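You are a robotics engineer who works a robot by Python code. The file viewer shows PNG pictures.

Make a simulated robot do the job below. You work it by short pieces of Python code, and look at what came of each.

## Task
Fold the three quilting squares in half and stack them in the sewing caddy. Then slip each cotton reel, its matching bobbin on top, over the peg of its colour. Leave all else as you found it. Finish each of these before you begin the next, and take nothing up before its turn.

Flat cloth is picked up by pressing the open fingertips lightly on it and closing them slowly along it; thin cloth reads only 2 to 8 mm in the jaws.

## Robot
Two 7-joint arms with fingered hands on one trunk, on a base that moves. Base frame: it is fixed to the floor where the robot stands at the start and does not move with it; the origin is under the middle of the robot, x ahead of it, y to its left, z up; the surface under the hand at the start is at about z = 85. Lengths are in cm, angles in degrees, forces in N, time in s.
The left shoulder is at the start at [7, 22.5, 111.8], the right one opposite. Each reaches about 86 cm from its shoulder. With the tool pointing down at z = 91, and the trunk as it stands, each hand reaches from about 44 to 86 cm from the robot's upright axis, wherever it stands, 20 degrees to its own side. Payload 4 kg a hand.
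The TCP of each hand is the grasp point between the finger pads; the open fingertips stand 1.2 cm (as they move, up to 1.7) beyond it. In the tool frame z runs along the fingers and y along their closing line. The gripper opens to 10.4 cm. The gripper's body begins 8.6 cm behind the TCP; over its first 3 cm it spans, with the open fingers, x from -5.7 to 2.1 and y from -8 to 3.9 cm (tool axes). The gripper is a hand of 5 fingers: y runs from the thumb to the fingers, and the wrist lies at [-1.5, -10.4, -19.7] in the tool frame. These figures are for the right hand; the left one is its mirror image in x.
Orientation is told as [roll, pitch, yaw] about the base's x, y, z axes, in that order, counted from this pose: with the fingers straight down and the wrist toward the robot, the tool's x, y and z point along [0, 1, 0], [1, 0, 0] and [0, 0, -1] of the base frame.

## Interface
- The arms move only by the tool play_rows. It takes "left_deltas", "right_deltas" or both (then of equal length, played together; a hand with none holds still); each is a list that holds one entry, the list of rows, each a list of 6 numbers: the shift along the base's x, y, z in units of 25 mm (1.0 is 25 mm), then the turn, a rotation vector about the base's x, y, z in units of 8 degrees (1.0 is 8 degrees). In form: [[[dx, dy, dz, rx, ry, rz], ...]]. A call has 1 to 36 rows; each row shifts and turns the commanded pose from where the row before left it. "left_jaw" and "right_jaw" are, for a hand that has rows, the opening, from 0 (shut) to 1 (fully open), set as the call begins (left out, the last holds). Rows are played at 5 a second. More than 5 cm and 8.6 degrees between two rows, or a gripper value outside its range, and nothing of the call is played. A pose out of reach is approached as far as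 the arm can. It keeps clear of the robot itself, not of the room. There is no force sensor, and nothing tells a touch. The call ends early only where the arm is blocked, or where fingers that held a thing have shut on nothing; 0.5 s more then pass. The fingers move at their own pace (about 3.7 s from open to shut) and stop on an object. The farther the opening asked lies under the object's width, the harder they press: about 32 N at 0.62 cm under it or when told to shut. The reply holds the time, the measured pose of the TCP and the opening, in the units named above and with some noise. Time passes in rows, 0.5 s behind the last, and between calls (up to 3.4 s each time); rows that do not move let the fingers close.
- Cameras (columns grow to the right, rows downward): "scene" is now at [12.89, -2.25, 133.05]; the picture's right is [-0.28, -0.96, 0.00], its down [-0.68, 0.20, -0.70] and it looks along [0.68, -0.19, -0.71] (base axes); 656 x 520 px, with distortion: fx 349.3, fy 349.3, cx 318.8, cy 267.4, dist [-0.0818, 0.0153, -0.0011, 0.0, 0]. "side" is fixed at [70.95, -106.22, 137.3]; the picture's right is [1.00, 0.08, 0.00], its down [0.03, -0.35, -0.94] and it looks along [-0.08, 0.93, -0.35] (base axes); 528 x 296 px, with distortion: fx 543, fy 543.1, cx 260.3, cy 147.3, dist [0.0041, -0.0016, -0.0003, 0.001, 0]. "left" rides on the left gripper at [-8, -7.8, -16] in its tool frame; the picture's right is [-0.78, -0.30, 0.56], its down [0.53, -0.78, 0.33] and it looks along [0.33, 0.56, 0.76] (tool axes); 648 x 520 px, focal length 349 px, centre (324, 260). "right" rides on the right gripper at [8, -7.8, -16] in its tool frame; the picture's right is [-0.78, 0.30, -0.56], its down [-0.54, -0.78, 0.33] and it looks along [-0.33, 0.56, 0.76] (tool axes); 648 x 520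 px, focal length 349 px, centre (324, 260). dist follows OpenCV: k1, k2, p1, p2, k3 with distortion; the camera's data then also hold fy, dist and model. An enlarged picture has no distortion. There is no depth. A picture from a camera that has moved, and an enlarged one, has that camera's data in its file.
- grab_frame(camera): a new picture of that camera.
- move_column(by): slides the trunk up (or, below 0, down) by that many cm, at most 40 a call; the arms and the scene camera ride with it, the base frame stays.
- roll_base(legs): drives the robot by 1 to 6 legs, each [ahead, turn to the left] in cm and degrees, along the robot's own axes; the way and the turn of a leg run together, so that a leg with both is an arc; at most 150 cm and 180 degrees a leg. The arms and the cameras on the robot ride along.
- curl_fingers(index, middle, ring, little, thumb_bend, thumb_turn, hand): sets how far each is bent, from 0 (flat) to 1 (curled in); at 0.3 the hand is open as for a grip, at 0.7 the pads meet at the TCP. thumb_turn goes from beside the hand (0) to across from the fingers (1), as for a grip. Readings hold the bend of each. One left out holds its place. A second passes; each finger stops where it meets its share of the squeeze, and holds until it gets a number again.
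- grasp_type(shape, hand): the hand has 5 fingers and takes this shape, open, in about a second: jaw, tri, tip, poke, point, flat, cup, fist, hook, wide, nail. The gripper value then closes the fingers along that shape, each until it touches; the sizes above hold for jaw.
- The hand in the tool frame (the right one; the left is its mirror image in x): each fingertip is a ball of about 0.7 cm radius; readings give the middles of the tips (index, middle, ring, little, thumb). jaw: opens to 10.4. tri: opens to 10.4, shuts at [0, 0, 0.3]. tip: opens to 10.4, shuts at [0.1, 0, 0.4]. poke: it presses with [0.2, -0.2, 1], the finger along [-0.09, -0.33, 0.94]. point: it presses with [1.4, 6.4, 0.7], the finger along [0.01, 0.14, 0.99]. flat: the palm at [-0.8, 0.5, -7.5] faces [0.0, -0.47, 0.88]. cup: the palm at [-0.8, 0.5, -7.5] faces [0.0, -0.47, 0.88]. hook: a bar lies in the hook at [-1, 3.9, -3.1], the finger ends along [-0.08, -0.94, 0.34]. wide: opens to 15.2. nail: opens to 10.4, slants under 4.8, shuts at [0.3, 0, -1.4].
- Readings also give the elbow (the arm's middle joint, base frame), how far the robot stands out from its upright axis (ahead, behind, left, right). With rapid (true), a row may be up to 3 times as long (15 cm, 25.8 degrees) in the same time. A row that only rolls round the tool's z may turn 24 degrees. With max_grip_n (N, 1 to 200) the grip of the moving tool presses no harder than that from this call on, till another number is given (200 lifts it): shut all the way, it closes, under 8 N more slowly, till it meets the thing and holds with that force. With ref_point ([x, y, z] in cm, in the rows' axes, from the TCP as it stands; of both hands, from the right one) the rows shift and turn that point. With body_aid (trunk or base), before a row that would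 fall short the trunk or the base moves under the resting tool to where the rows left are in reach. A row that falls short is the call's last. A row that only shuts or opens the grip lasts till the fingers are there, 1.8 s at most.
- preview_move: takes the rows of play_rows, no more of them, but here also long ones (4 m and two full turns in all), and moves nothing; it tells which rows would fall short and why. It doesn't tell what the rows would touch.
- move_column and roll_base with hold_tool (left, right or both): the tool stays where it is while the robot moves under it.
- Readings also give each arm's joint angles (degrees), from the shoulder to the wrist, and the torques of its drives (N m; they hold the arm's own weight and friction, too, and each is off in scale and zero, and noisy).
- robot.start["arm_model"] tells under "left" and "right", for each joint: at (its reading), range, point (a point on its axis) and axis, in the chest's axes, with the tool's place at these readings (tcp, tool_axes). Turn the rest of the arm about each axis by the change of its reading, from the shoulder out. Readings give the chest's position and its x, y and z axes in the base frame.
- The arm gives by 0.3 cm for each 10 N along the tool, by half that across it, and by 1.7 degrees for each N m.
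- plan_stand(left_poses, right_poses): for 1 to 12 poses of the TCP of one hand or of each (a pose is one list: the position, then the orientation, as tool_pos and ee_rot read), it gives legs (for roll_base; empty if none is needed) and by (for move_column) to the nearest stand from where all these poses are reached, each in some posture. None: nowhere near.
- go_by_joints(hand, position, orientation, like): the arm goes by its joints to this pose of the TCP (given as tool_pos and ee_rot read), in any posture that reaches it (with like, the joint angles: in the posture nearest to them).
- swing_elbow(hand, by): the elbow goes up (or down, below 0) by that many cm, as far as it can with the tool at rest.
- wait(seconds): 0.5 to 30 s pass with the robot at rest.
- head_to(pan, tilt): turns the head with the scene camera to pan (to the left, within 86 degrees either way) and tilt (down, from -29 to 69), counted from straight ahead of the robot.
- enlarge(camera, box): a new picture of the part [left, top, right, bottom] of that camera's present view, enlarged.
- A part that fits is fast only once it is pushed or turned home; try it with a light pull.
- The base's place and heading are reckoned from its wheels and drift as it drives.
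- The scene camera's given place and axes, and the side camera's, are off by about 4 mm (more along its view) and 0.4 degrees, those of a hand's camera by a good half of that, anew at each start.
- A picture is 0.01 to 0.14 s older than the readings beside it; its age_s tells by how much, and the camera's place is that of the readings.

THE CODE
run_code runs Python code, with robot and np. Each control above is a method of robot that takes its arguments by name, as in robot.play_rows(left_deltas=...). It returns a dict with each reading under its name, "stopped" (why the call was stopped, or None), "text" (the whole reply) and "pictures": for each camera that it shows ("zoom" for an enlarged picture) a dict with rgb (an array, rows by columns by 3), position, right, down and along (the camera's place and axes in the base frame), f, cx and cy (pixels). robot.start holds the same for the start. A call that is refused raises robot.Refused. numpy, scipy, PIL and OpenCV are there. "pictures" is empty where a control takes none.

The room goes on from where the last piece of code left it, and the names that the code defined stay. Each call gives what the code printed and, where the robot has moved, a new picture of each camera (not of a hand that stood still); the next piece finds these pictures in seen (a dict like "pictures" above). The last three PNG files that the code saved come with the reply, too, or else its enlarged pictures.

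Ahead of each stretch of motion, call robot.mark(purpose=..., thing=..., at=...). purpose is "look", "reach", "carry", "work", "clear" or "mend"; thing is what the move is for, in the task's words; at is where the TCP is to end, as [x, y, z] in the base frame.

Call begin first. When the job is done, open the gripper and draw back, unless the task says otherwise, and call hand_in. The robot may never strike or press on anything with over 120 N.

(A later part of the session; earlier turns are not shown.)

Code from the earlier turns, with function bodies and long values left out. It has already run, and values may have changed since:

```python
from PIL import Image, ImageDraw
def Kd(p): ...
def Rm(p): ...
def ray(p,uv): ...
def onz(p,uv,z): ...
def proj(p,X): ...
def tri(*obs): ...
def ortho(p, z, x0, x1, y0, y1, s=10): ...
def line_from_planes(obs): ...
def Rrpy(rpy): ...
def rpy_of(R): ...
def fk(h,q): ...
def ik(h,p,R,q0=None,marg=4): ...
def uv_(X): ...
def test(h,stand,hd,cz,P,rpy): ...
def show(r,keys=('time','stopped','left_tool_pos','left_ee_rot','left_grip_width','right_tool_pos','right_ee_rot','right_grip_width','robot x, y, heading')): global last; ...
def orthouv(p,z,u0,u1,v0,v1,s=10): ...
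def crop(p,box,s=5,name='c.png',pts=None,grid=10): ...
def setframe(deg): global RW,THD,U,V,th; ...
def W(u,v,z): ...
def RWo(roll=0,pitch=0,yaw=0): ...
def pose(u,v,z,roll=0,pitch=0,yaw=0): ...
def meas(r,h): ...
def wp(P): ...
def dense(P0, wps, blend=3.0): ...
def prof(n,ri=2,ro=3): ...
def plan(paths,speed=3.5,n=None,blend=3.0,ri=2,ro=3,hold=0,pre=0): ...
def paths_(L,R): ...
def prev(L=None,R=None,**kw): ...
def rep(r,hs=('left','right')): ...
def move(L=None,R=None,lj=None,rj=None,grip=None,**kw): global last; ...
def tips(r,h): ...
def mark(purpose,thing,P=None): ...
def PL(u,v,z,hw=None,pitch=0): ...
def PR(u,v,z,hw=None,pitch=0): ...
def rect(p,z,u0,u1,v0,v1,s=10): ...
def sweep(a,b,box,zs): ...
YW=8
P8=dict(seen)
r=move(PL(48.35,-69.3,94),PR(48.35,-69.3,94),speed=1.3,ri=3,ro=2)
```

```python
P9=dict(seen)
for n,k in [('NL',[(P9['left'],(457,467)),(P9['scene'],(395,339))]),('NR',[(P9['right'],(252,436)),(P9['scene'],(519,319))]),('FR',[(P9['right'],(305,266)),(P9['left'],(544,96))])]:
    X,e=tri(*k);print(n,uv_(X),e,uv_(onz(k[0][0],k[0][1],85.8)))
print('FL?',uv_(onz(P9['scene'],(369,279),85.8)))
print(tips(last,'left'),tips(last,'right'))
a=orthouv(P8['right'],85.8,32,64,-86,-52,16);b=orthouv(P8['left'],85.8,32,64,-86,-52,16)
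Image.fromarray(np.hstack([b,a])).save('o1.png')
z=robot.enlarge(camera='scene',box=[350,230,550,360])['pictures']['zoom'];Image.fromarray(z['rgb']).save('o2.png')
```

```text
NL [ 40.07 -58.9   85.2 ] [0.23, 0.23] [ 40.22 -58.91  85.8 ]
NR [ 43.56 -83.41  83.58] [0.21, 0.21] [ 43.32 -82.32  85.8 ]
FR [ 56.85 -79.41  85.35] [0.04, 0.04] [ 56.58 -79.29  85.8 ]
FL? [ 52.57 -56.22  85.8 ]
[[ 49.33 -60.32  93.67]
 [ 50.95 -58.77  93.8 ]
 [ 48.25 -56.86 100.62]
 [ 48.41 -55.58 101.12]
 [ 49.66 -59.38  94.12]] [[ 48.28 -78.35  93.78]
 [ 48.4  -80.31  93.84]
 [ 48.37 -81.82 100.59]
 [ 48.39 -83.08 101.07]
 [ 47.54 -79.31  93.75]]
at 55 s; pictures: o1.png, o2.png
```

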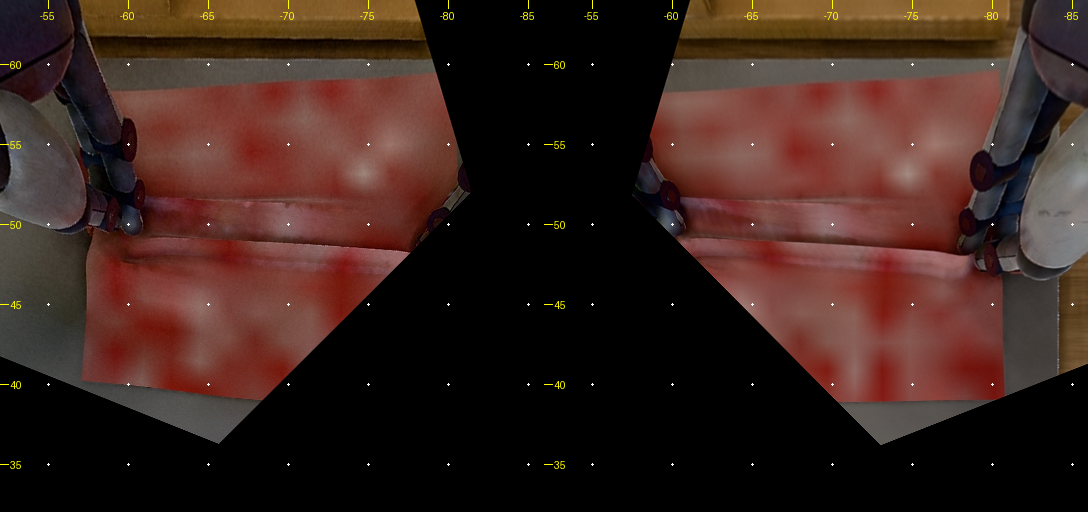

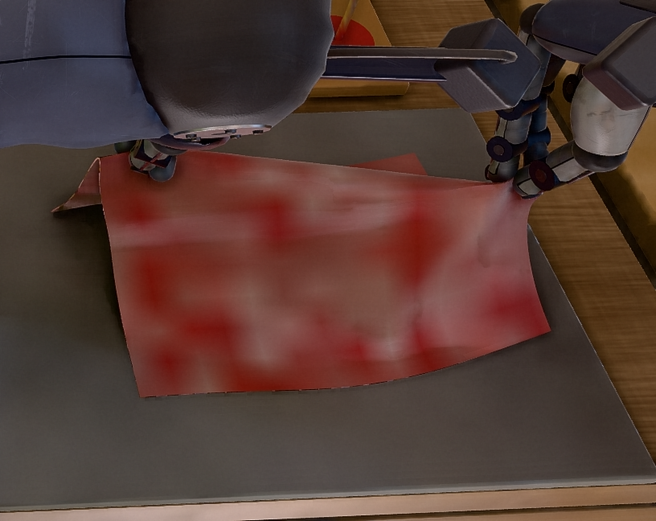

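```python
mark('mend','red quilting square',PR(47,-69.3,87.3))
r=move([PL(46.3,-69.3,93),PL(46.0,-69.3,91)],[PR(50.0,-69.3,93),PR(50.0,-69.3,91)],speed=1.0)
z=robot.enlarge(camera='scene',box=[350,230,550,380])
```

```text
t 57.0 stopped None
  left at [ 46.01 -59.35  91.    -0.2    0.1   -8.3 ] err [ 0.01 -0.05  0.  ] w 0.59 q [ 73.  -0. -86.  97.  37. -94.  87.]
  right at [ 50.07 -79.37  91.    -0.1    0.     8.  ] err [ 0.07 -0.07  0.  ] w 0.0 q [ 50.  72. -56. 113.  59. -58.  32.]
at 57 s; pictures: scene, right, left, side, 065_zoom.png
```

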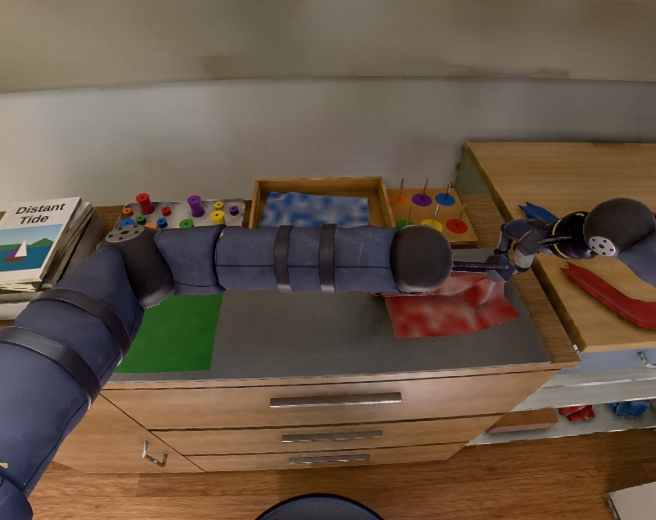

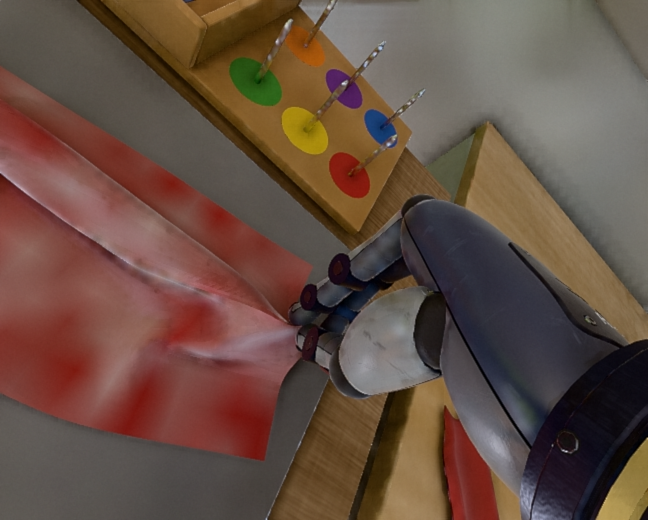

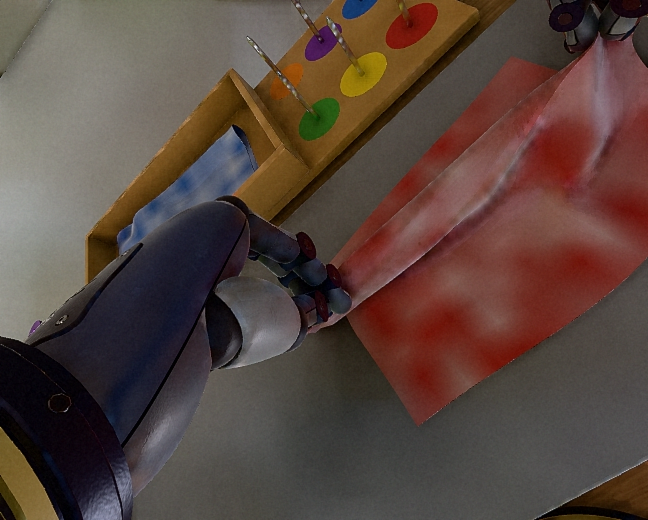

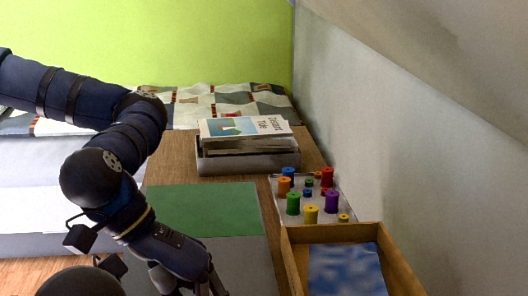

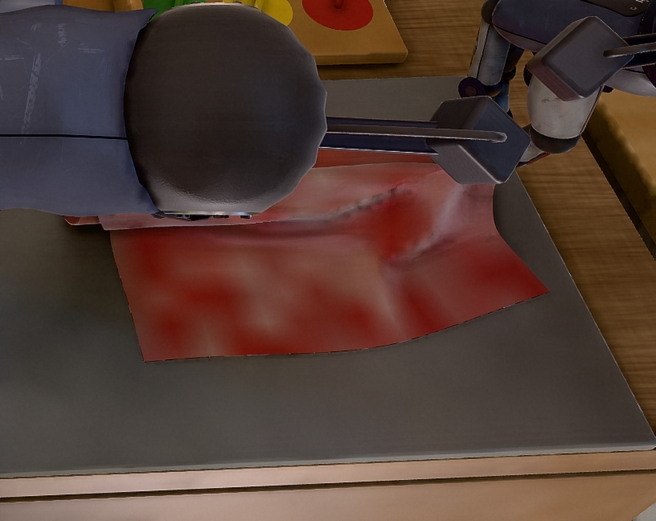

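```python
r=move([PL(50,-69.3,90.6),PL(52,-69.3,88.6)],[PR(52,-69.3,90.2),PR(52.8,-69.3,88.6)],speed=1.5)
r=move(PL(52,-69.3,88.7),PR(52.8,-69.3,88.7),n=4,ri=0,ro=0,lj=0.25,rj=0.25)
r=move([PL(51.8,-69.3,91),PL(46,-69.3,91.5)],[PR(52.6,-69.3,91),PR(46,-69.3,91.5)],speed=2,blend=1.5)
```

```text
t 62.3 stopped None
  left at [ 52.   -59.3   88.57  -0.1    0.2   -7.8 ] err [-0.   -0.   -0.03] w 0.59 q [ 72.  -0. -86.  85.  36. -85.  80.]
  right at [ 52.85 -79.32  88.61  -0.1    0.     8.  ] err [ 0.05 -0.02  0.01] w 0.0 q [ 50.  67. -57. 106.  57. -56.  30.]
t 63.9 stopped None
  left at [ 52.   -59.31  88.67  -0.1    0.1   -7.8 ] err [-0.   -0.01 -0.03] w 2.51 q [ 72.  -0. -86.  85.  36. -85.  80.]
  right at [ 52.83 -79.37  88.69  -0.1    0.     8.  ] err [ 0.03 -0.07 -0.01] w 2.78 q [ 50.  67. -57. 106.  57. -56.  30.]
t 65.8 stopped None
  left at [ 45.97 -59.33  91.51  -0.1    0.1   -7.8 ] err [-0.03 -0.03  0.01] w 2.51 q [ 73.  -0. -86.  97.  37. -95.  87.]
  right at [ 45.99 -79.34  91.49  -0.1   -0.1    8.  ] err [-0.01 -0.04 -0.01] w 2.78 q [ 47.  79. -55. 121.  59. -55.  36.]
at 66 s; pictures: scene, right, left, side
```

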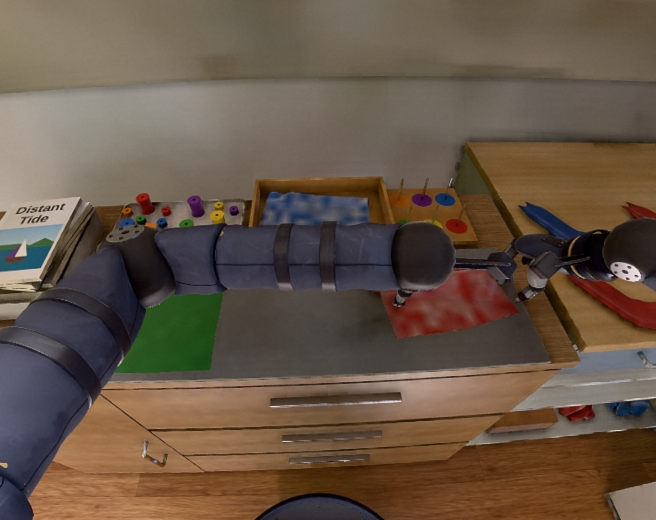

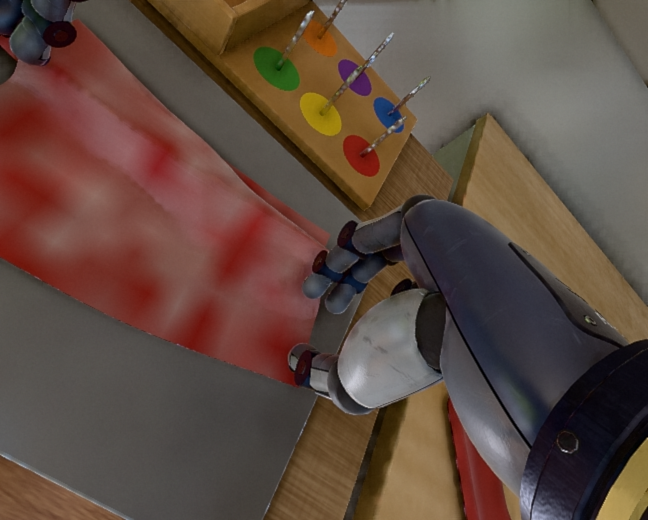

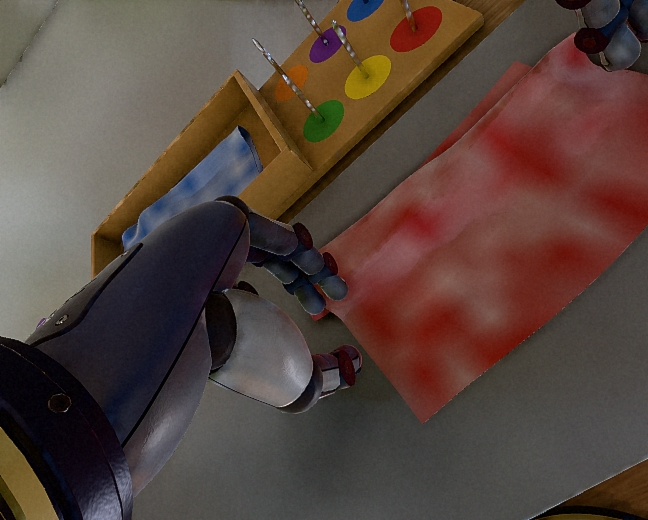

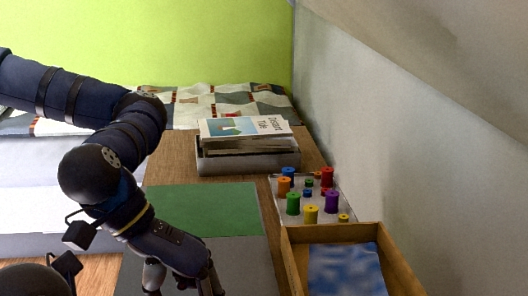

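```python
def both(P,z,box,s=16,name='o1.png'):
    Image.fromarray(np.hstack([orthouv(P['left'],z,*box,s),orthouv(P['right'],z,*box,s)])).save(name)
P10=dict(seen);both(P10,85.8,(30,64,-87,-52))
orthouv(P10['scene'],85.8,30,64,-87,-52,16).save('o2.png')
prev(PL(36,-70,87),PR(37,-70,87))
```

```text
5 rows: every row is in reach
left fingertips at the last pose, as now bent (base frame): [[48.3, -53.3, 86.6], [48.2, -51.6, 86.6], [45.4, -50.1, 92.6], [45.3, -49.0, 93.2], [44.2, -52.6, 86.7]]
right fingertips at the last pose, as now bent (base frame): [[52.5, -70.5, 86.6], [53.1, -72.3, 86.6], [51.0, -74.6, 92.5], [51.2, -75.7, 93.2], [48.9, -72.7, 86.8]]
at 66 s; pictures: scene, side, o1.png, o2.png
```

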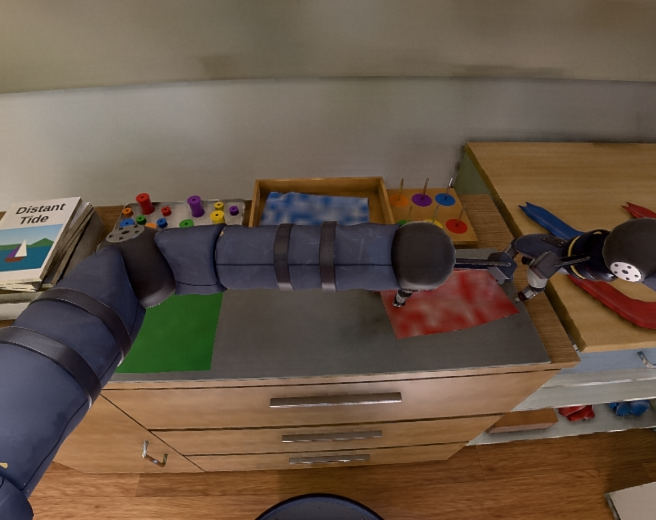

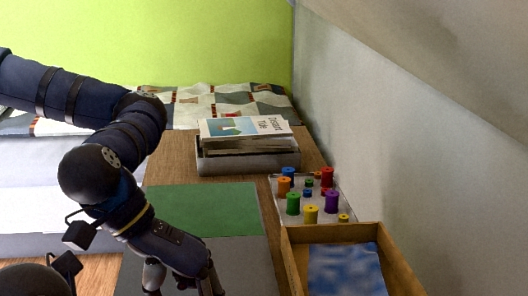

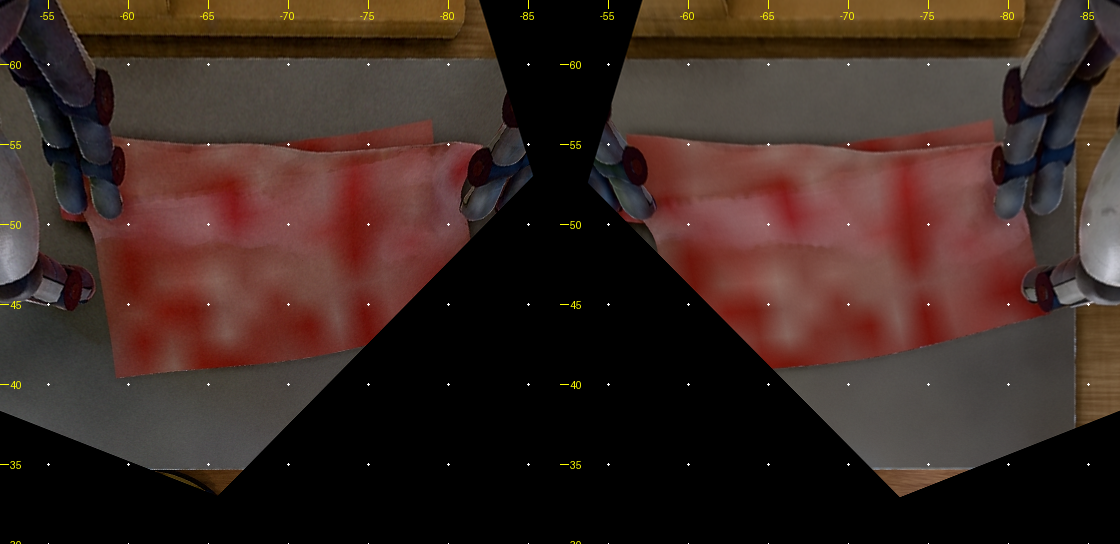

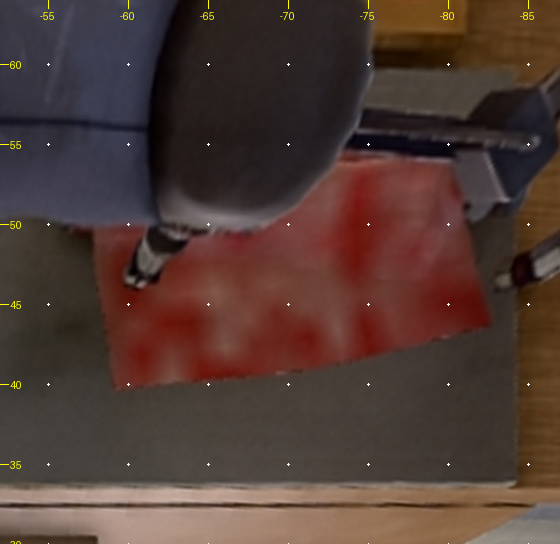

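```python
a=(PL(45.0,-70.7,86.82),PR(46.3,-70.2,86.85));b=(PL(33.7,-71.7,86.82),PR(35.0,-71.2,86.85))
rr=robot.preview_move(**{h+'_deltas':[v] for h,v in plan(paths_([a[0],b[0]],[a[1],b[1]]),speed=2)[0].items()});print(rr['text'][:300])
if rr['text'].startswith('every row'):
    mark('mend','red quilting square',b[1])
    r=move([PL(45,-70.7,89),a[0]],[PR(46.3,-70.2,89),a[1]],n=5,ri=1,ro=3)
    r=move(b[0],b[1],speed=1.2)
```

```text
every row is in reach
left fingertips at the last pose, as now bent (base frame): [[46.3, -55.4, 86.4], [46.3, -53.7, 86.4], [43.5, -52.1, 92.4], [43.4, -51.1, 93.0], [42.2, -54.7, 86.5]]
right fingertips at the last pose, as now bent (base frame): [[50.7, -72.1, 86.5], [51.3, -73.8, 86.5], [49.3, -
t 67.1 stopped None
  left at [ 45.   -60.75  87.    -0.1    0.    -7.8 ] err [ 0.   -0.05  0.18] w 2.54 q [ 70.  -3. -90.  94.  33. -92.  89.]
  right at [ 46.34 -80.26  87.02  -0.1   -0.1    8.  ] err [ 0.04 -0.06  0.17] w 2.78 q [ 42.  78. -58. 117.  54. -49.  37.]
t 70.0 stopped None
  left at [ 33.8  -61.61  87.04  -0.2   -0.4   -7.6 ] err [0.1  0.09 0.22] w 2.7 q [  66.   -9.  -94.  106.   30. -106.  102.]
  right at [ 35.05 -81.16  87.    -0.2   -0.2    8.1 ] err [0.05 0.04 0.15] w 2.78 q [ 34. 100. -64. 135.  40. -34.  54.]
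at 70 s; pictures: scene, right, left, side
```

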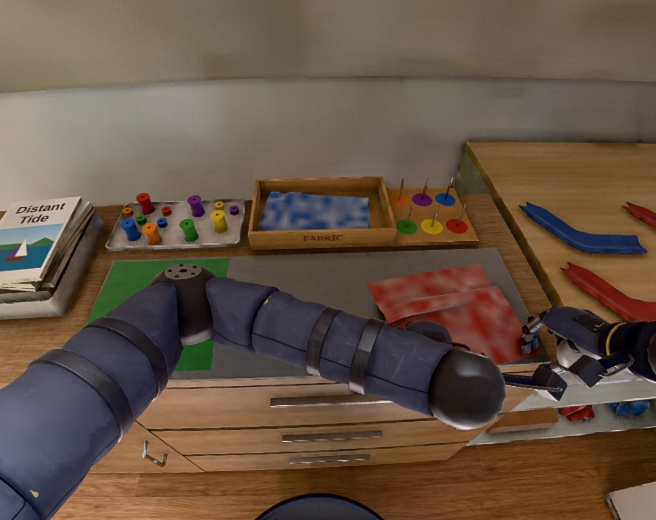

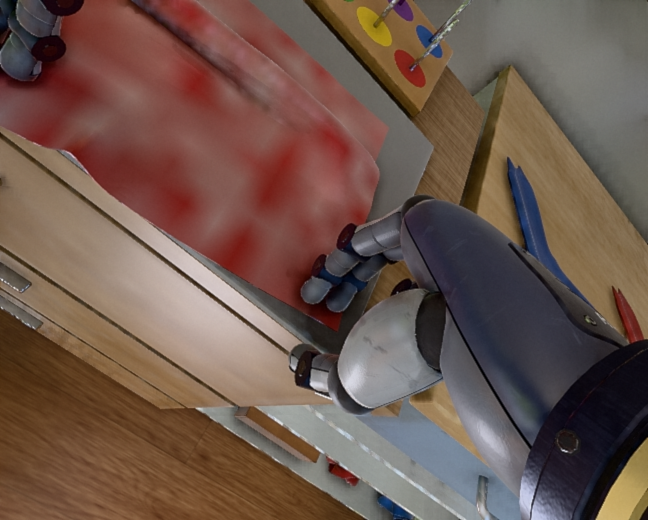

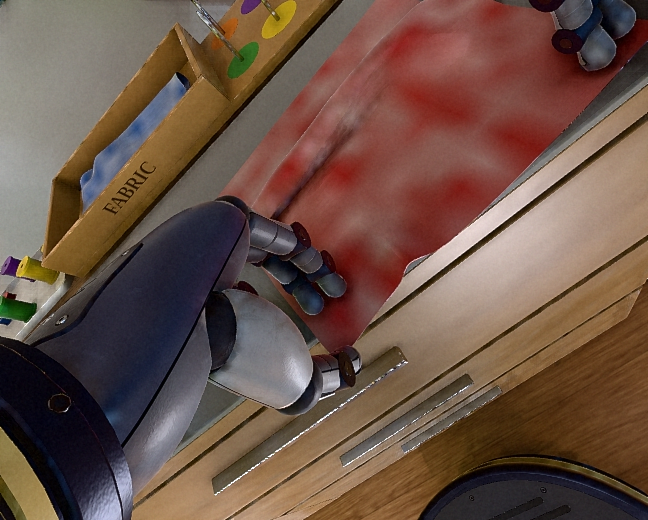

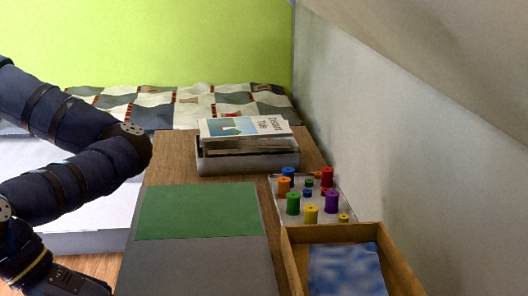

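```python
P11=dict(seen);both(P11,85.8,(28,64,-87,-52))
orthouv(P11['scene'],85.8,28,64,-87,-52,16).save('o2.png')
```

```text
at 70 s; pictures: o1.png, o2.png
```

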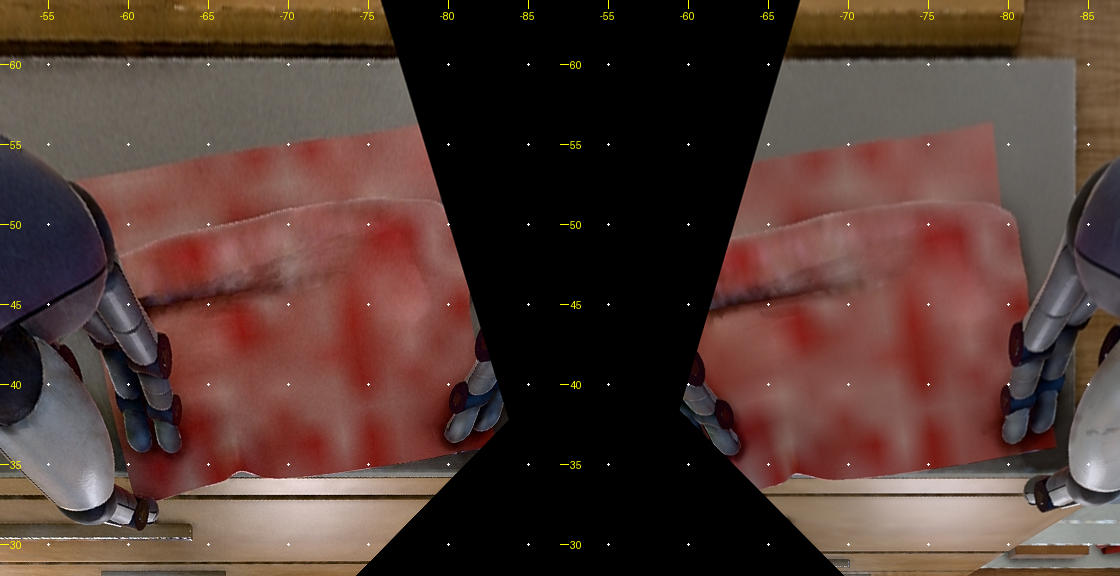

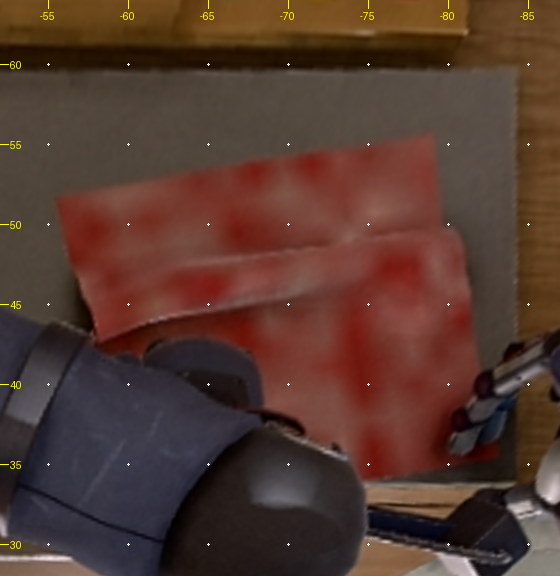

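```python
def pl(u,v,z,yw=None): return pose(u,v,z,0,0,-(YW if yw is None else yw))
def pr(u,v,z,yw=None): return pose(u,v,z,0,0,(YW if yw is None else yw))
mark('mend','red quilting square',pr(58.1,-78.8,86.8))
r=move([pl(33.9,-61.6,91.5),pl(50.6,-58,91.5),pl(50.6,-58,86.8)],[pr(35.2,-81.2,91.5),pr(53.4,-77.6,91.5),pr(53.4,-77.6,86.8)],speed=3,blend=2.5,ro=4)
r=move(pl(56.8,-59,86.8),pr(58.1,-78.8,86.8),speed=1.0)
```

```text
t 72.9 stopped None
  left at [ 50.58 -58.07  86.97  -0.1    0.    -7.8 ] err [-0.02 -0.07  0.17] w 2.81 q [ 71.   2. -89.  89.  35. -85.  83.]
  right at [ 53.48 -77.66  87.03  -0.1   -0.2    8.  ] err [ 0.08 -0.06  0.23] w 2.73 q [ 46.  63. -54. 105.  53. -57.  31.]
t 75.2 stopped None
  left at [ 56.66 -59.08  87.    -0.1    0.2   -7.8 ] err [-0.14 -0.08  0.2 ] w 2.57 q [ 72.  -2. -86.  74.  37. -77.  74.]
  right at [ 58.06 -78.75  87.03  -0.1    0.     8.  ] err [-0.04  0.05  0.23] w 2.67 q [ 50.  56. -54.  94.  56. -58.  23.]
at 75 s; pictures: scene, right, left, side
```

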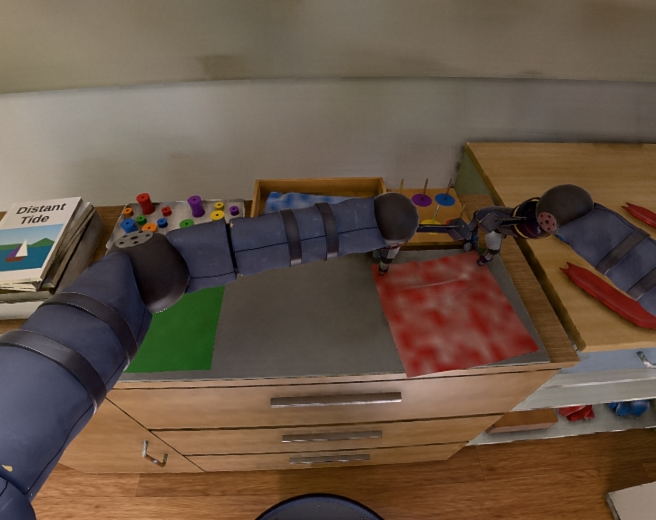

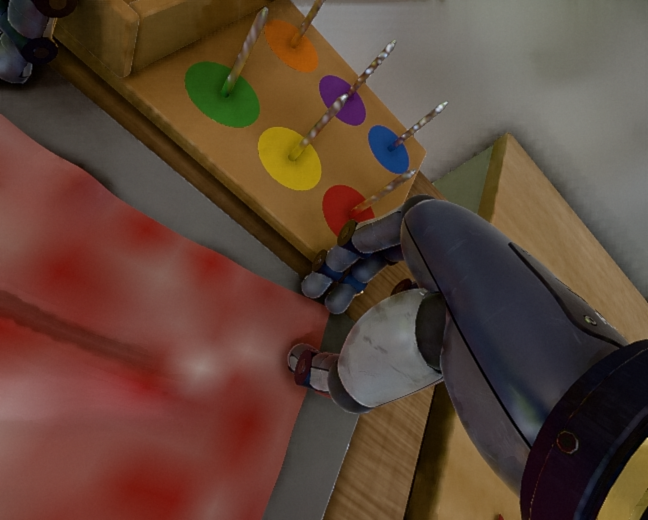

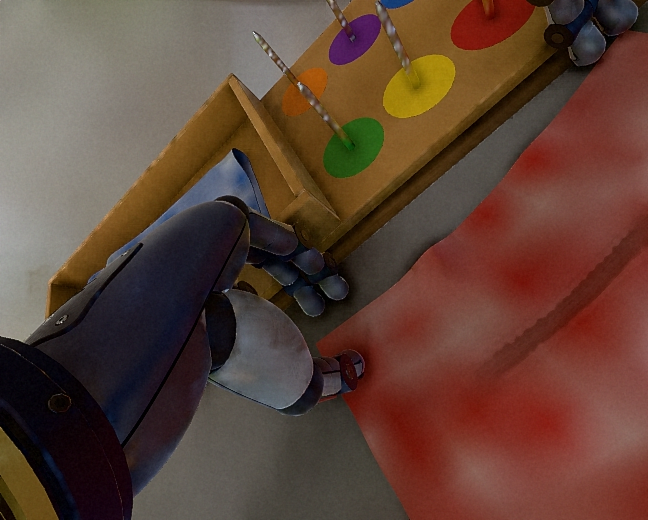

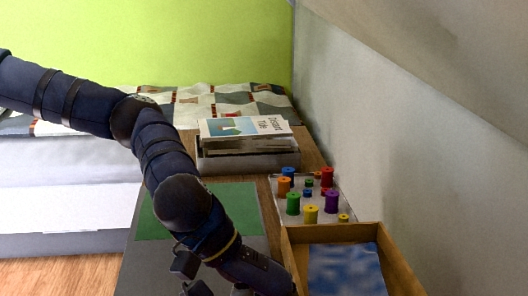

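```python
P12=dict(seen);both(P12,85.8,(28,64,-87,-52))
orthouv(P12['scene'],85.8,28,64,-87,-52,20).save('o2.png')
```

```text
at 75 s; pictures: o1.png, o2.png
```

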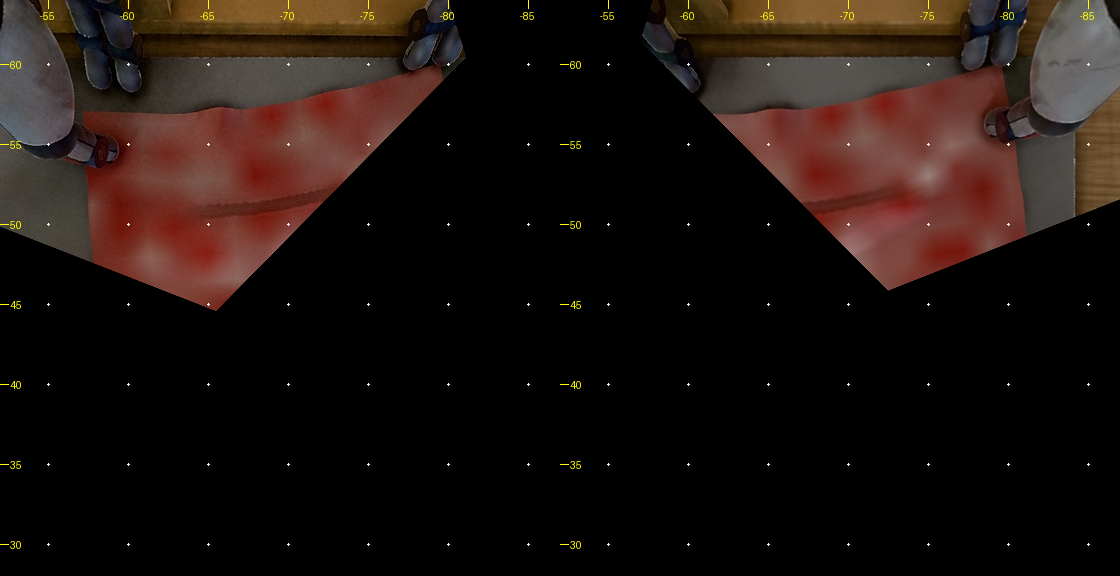

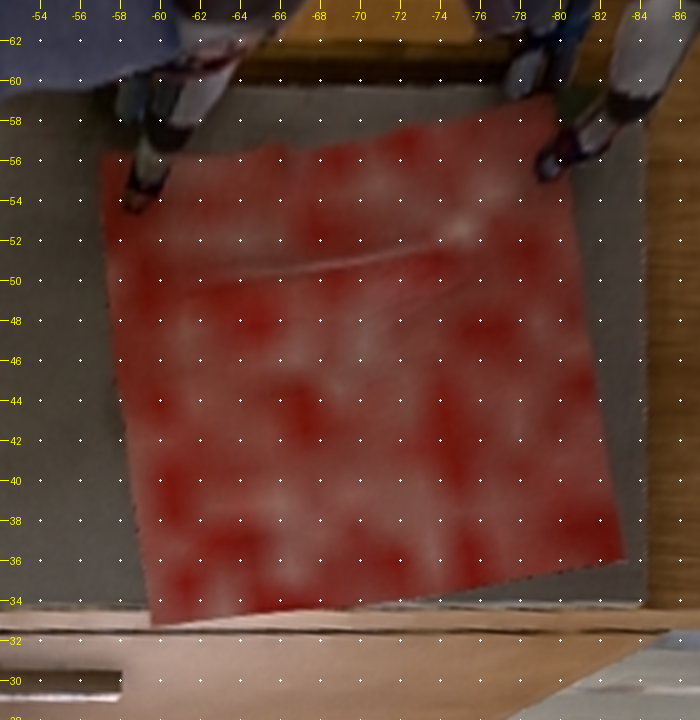

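```python
mark('reach','red quilting square',pr(48.05,-79.35,86.8))
r=move([pl(56.6,-59,90.5),pl(45.45,-60.1,90.5,2.4),pl(45.45,-60.1,86.8,2.4)],[pr(57.9,-78.8,90.5),pr(48.05,-79.35,90.5,17.6),pr(48.05,-79.35,86.82,17.6)],speed=2.5,blend=2,ro=4,lj=0.47,rj=0.47)
print(tips(r,'left'),tips(r,'right'))
P=dict(left=robot.grab_frame(camera='left')['pictures']['left'],right=robot.grab_frame(camera='right')['pictures']['right'])
both(P,85.8,(28,64,-87,-52))
```

```text
t 77.6 stopped None
  left at [ 45.47 -60.19  87.    -0.1   -0.1   -2.3 ] err [ 0.02 -0.09  0.2 ] w 4.94 q [ 70.  -3. -90.  92.  33. -95.  93.]
  right at [ 48.1  -79.41  87.02  -0.1    0.    17.6 ] err [ 0.05 -0.06  0.2 ] w 4.91 q [ 40.  74. -52. 112.  63. -49.  19.]
[[ 48.5  -61.14  86.64]
 [ 48.67 -59.37  86.62]
 [ 44.91 -57.74  92.51]
 [ 44.74 -56.56  93.13]
 [ 42.36 -60.08  86.66]] [[ 50.72 -77.67  86.67]
 [ 51.3  -79.33  86.68]
 [ 48.13 -81.94  92.55]
 [ 48.44 -83.13  93.32]
 [ 44.96 -80.42  86.68]]
at 78 s; pictures: scene, right, left, side, o1.png
```

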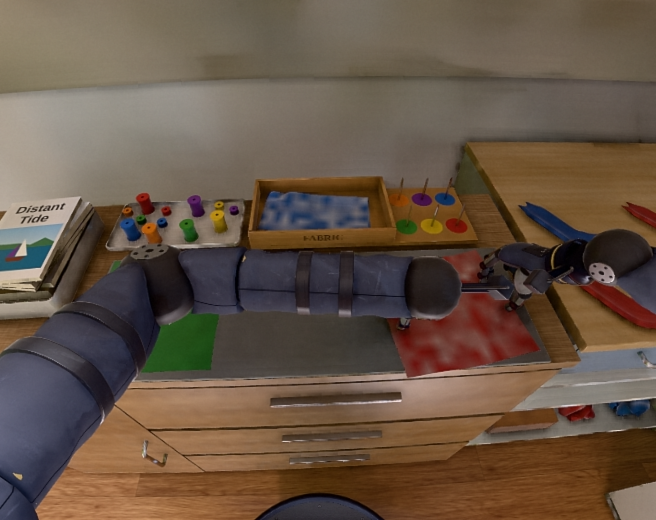

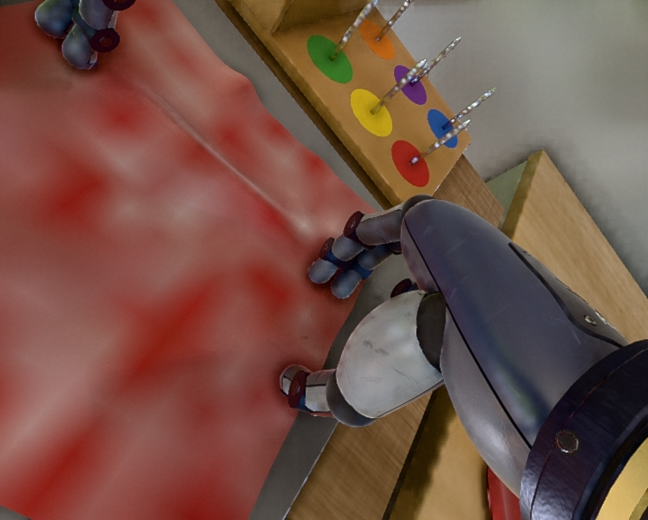

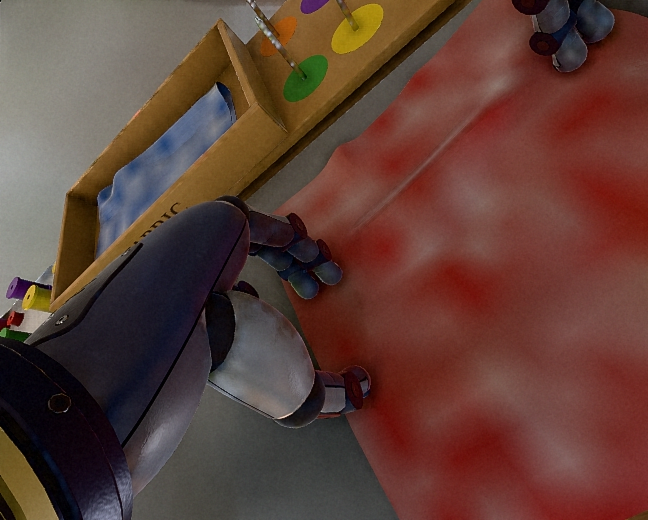

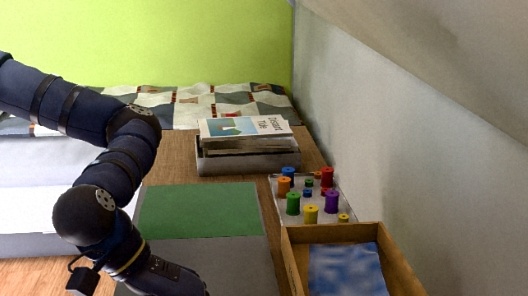

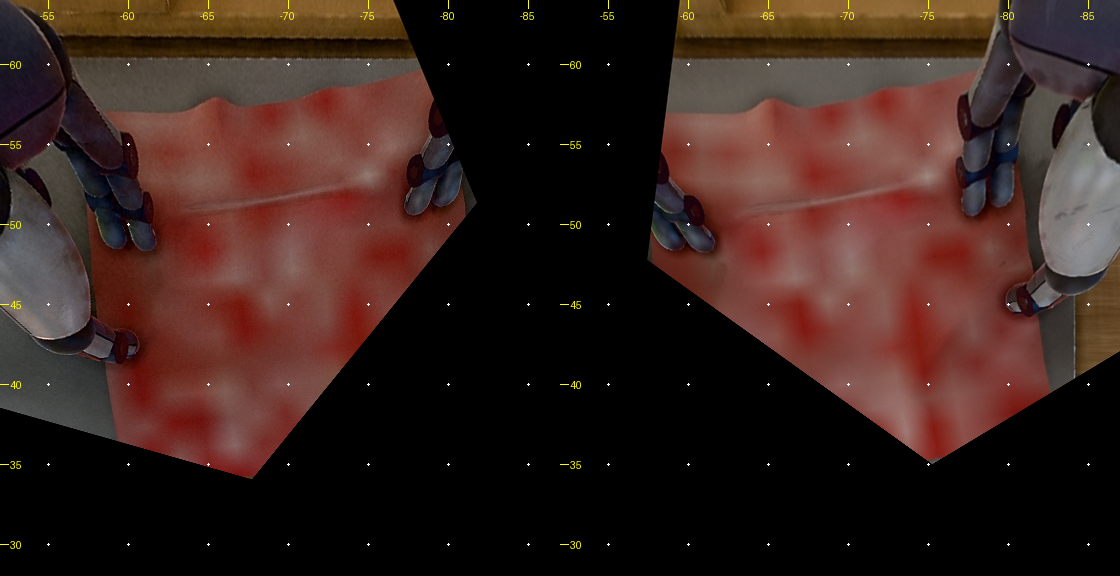

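```python
mark('work','red quilting square',pr(48.05,-79.35,99.5))
r=move(pl(45.45,-60.1,86.83,2.4),pr(48.05,-79.35,86.85,17.6),n=1,hold=11,lj=0,rj=0,grip=15)
for h in ('left','right'): print(r[h+'_fingertips'],r[h+'_bend'])
def grab(*cs): return {c:robot.grab_frame(camera=c)['pictures'][c] for c in cs}
P13=grab('left','right','scene');both(P13,85.8,(28,64,-87,-52));orthouv(P13['scene'],85.8,28,64,-87,-52,16).save('o2.png')
```

```text
t 83.5 stopped None
  left at [ 45.51 -60.16  86.91  -0.1    0.    -2.3 ] err [ 0.06 -0.06  0.08] w 0.62 q [ 70.  -3. -90.  92.  33. -95.  93.]
  right at [ 48.1  -79.4   86.93   0.     0.2   17.6 ] err [ 0.05 -0.05  0.08] w 0.0 q [ 40.  74. -52. 112.  63. -49.  19.]
[[-0.83, 2.06, 0.31], [0.98, 0.36, 0.12], [2.47, -0.42, -6.61], [3.7, -0.6, -6.98], [-0.28, 1.32, -0.26]] [0.6, 0.72, 1.0, 1.0, 0.7, 1.0]
[[0.81, -0.33, 0.18], [-1.24, -0.18, 0.11], [-2.46, -0.38, -6.59], [-3.74, -0.55, -7.11], [-0.14, -0.61, 0.15]] [0.72, 0.73, 1.0, 1.0, 0.68, 1.0]
at 84 s; pictures: scene, right, left, side, o1.png, o2.png
```

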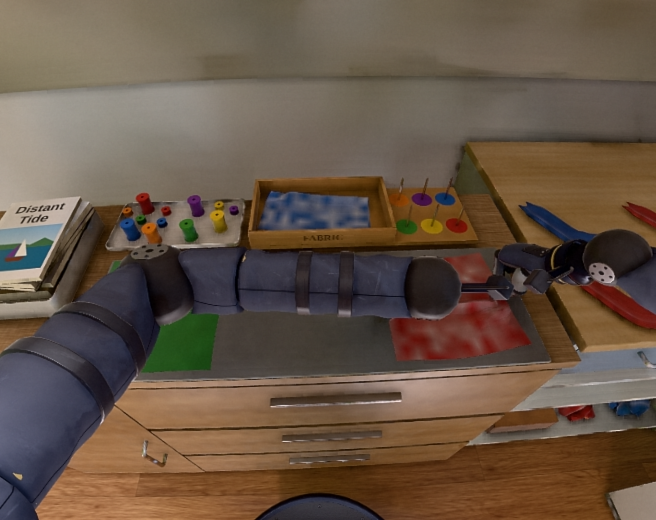

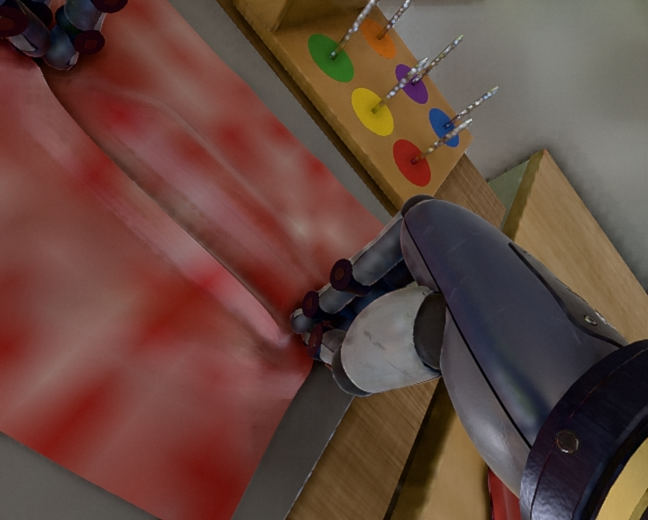

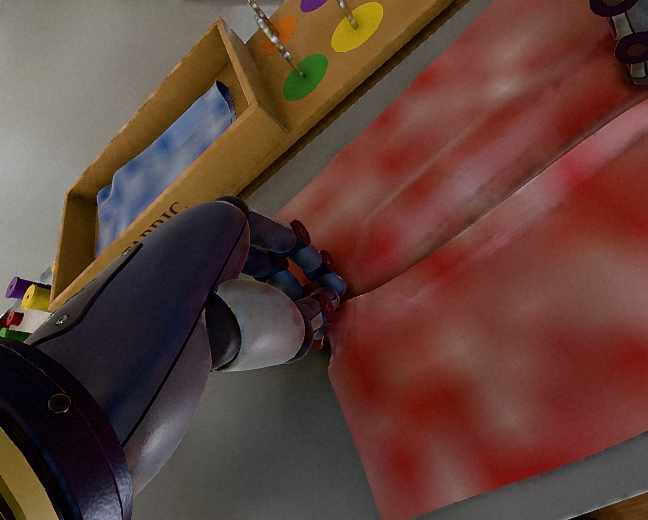

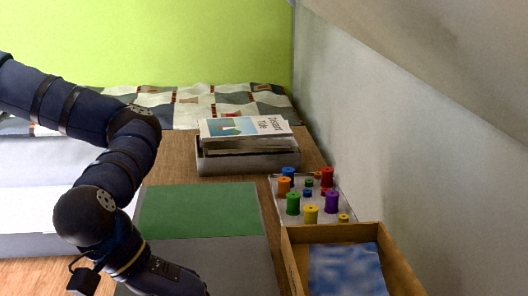

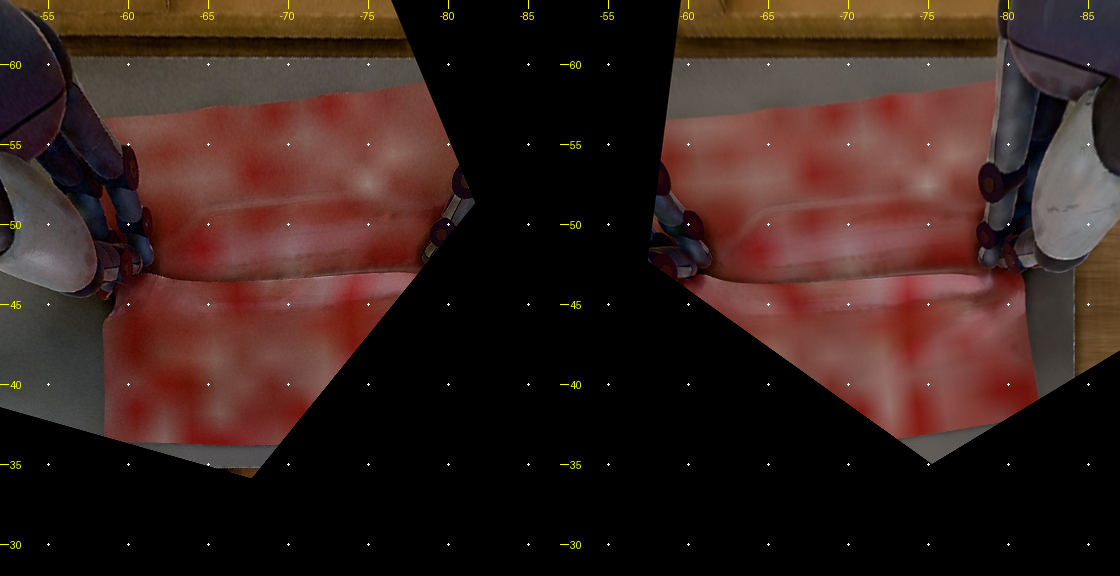

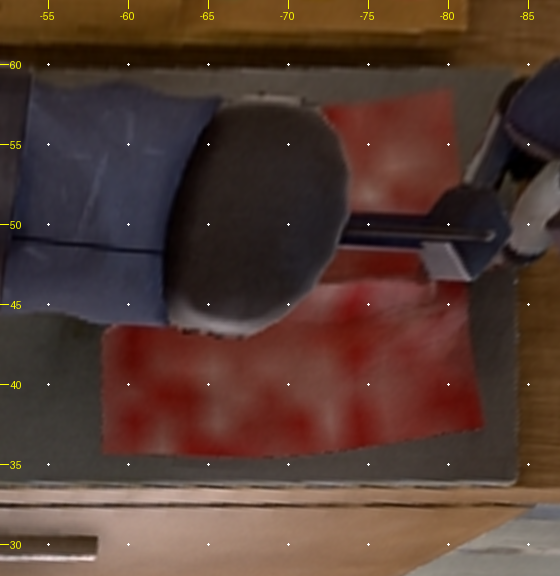

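```python
mark('mend','red quilting square',pr(49.4,-79.0,86.8))
r=move(None,pr(48.05,-79.35,86.83,17.6),n=1,hold=8,rj=0.47)
r=move(None,[pr(48.05,-79.35,88.3,17.6),pr(49.5,-79.1,88.3,17.6),pr(49.5,-79.1,86.75,17.6)],n=6,blend=0.7,ri=1,ro=2)
print(tips(r,'right'))
P14=grab('left','right','scene');both(P14,85.8,(28,64,-87,-52));orthouv(P14['scene'],85.8,28,64,-87,-52,16).save('o2.png')
```

```text
t 86.7 stopped None
  right at [ 48.07 -79.42  87.03  -0.1   -0.1   17.6 ] err [ 0.02 -0.07  0.2 ] w 5.13 q [ 40.  74. -52. 112.  63. -49.  19.]
t 88.4 stopped None
  right at [ 49.61 -79.12  87.08  -0.1   -0.4   17.6 ] err [ 0.11 -0.02  0.33] w 4.86 q [ 41.  71. -52. 109.  63. -50.  18.]
[[ 52.44 -77.4   86.73]
 [ 52.86 -79.06  86.7 ]
 [ 49.76 -81.78  92.6 ]
 [ 49.93 -82.78  93.32]
 [ 46.61 -80.17  86.85]]
at 88 s; pictures: scene, right, left, side, o1.png, o2.png
```

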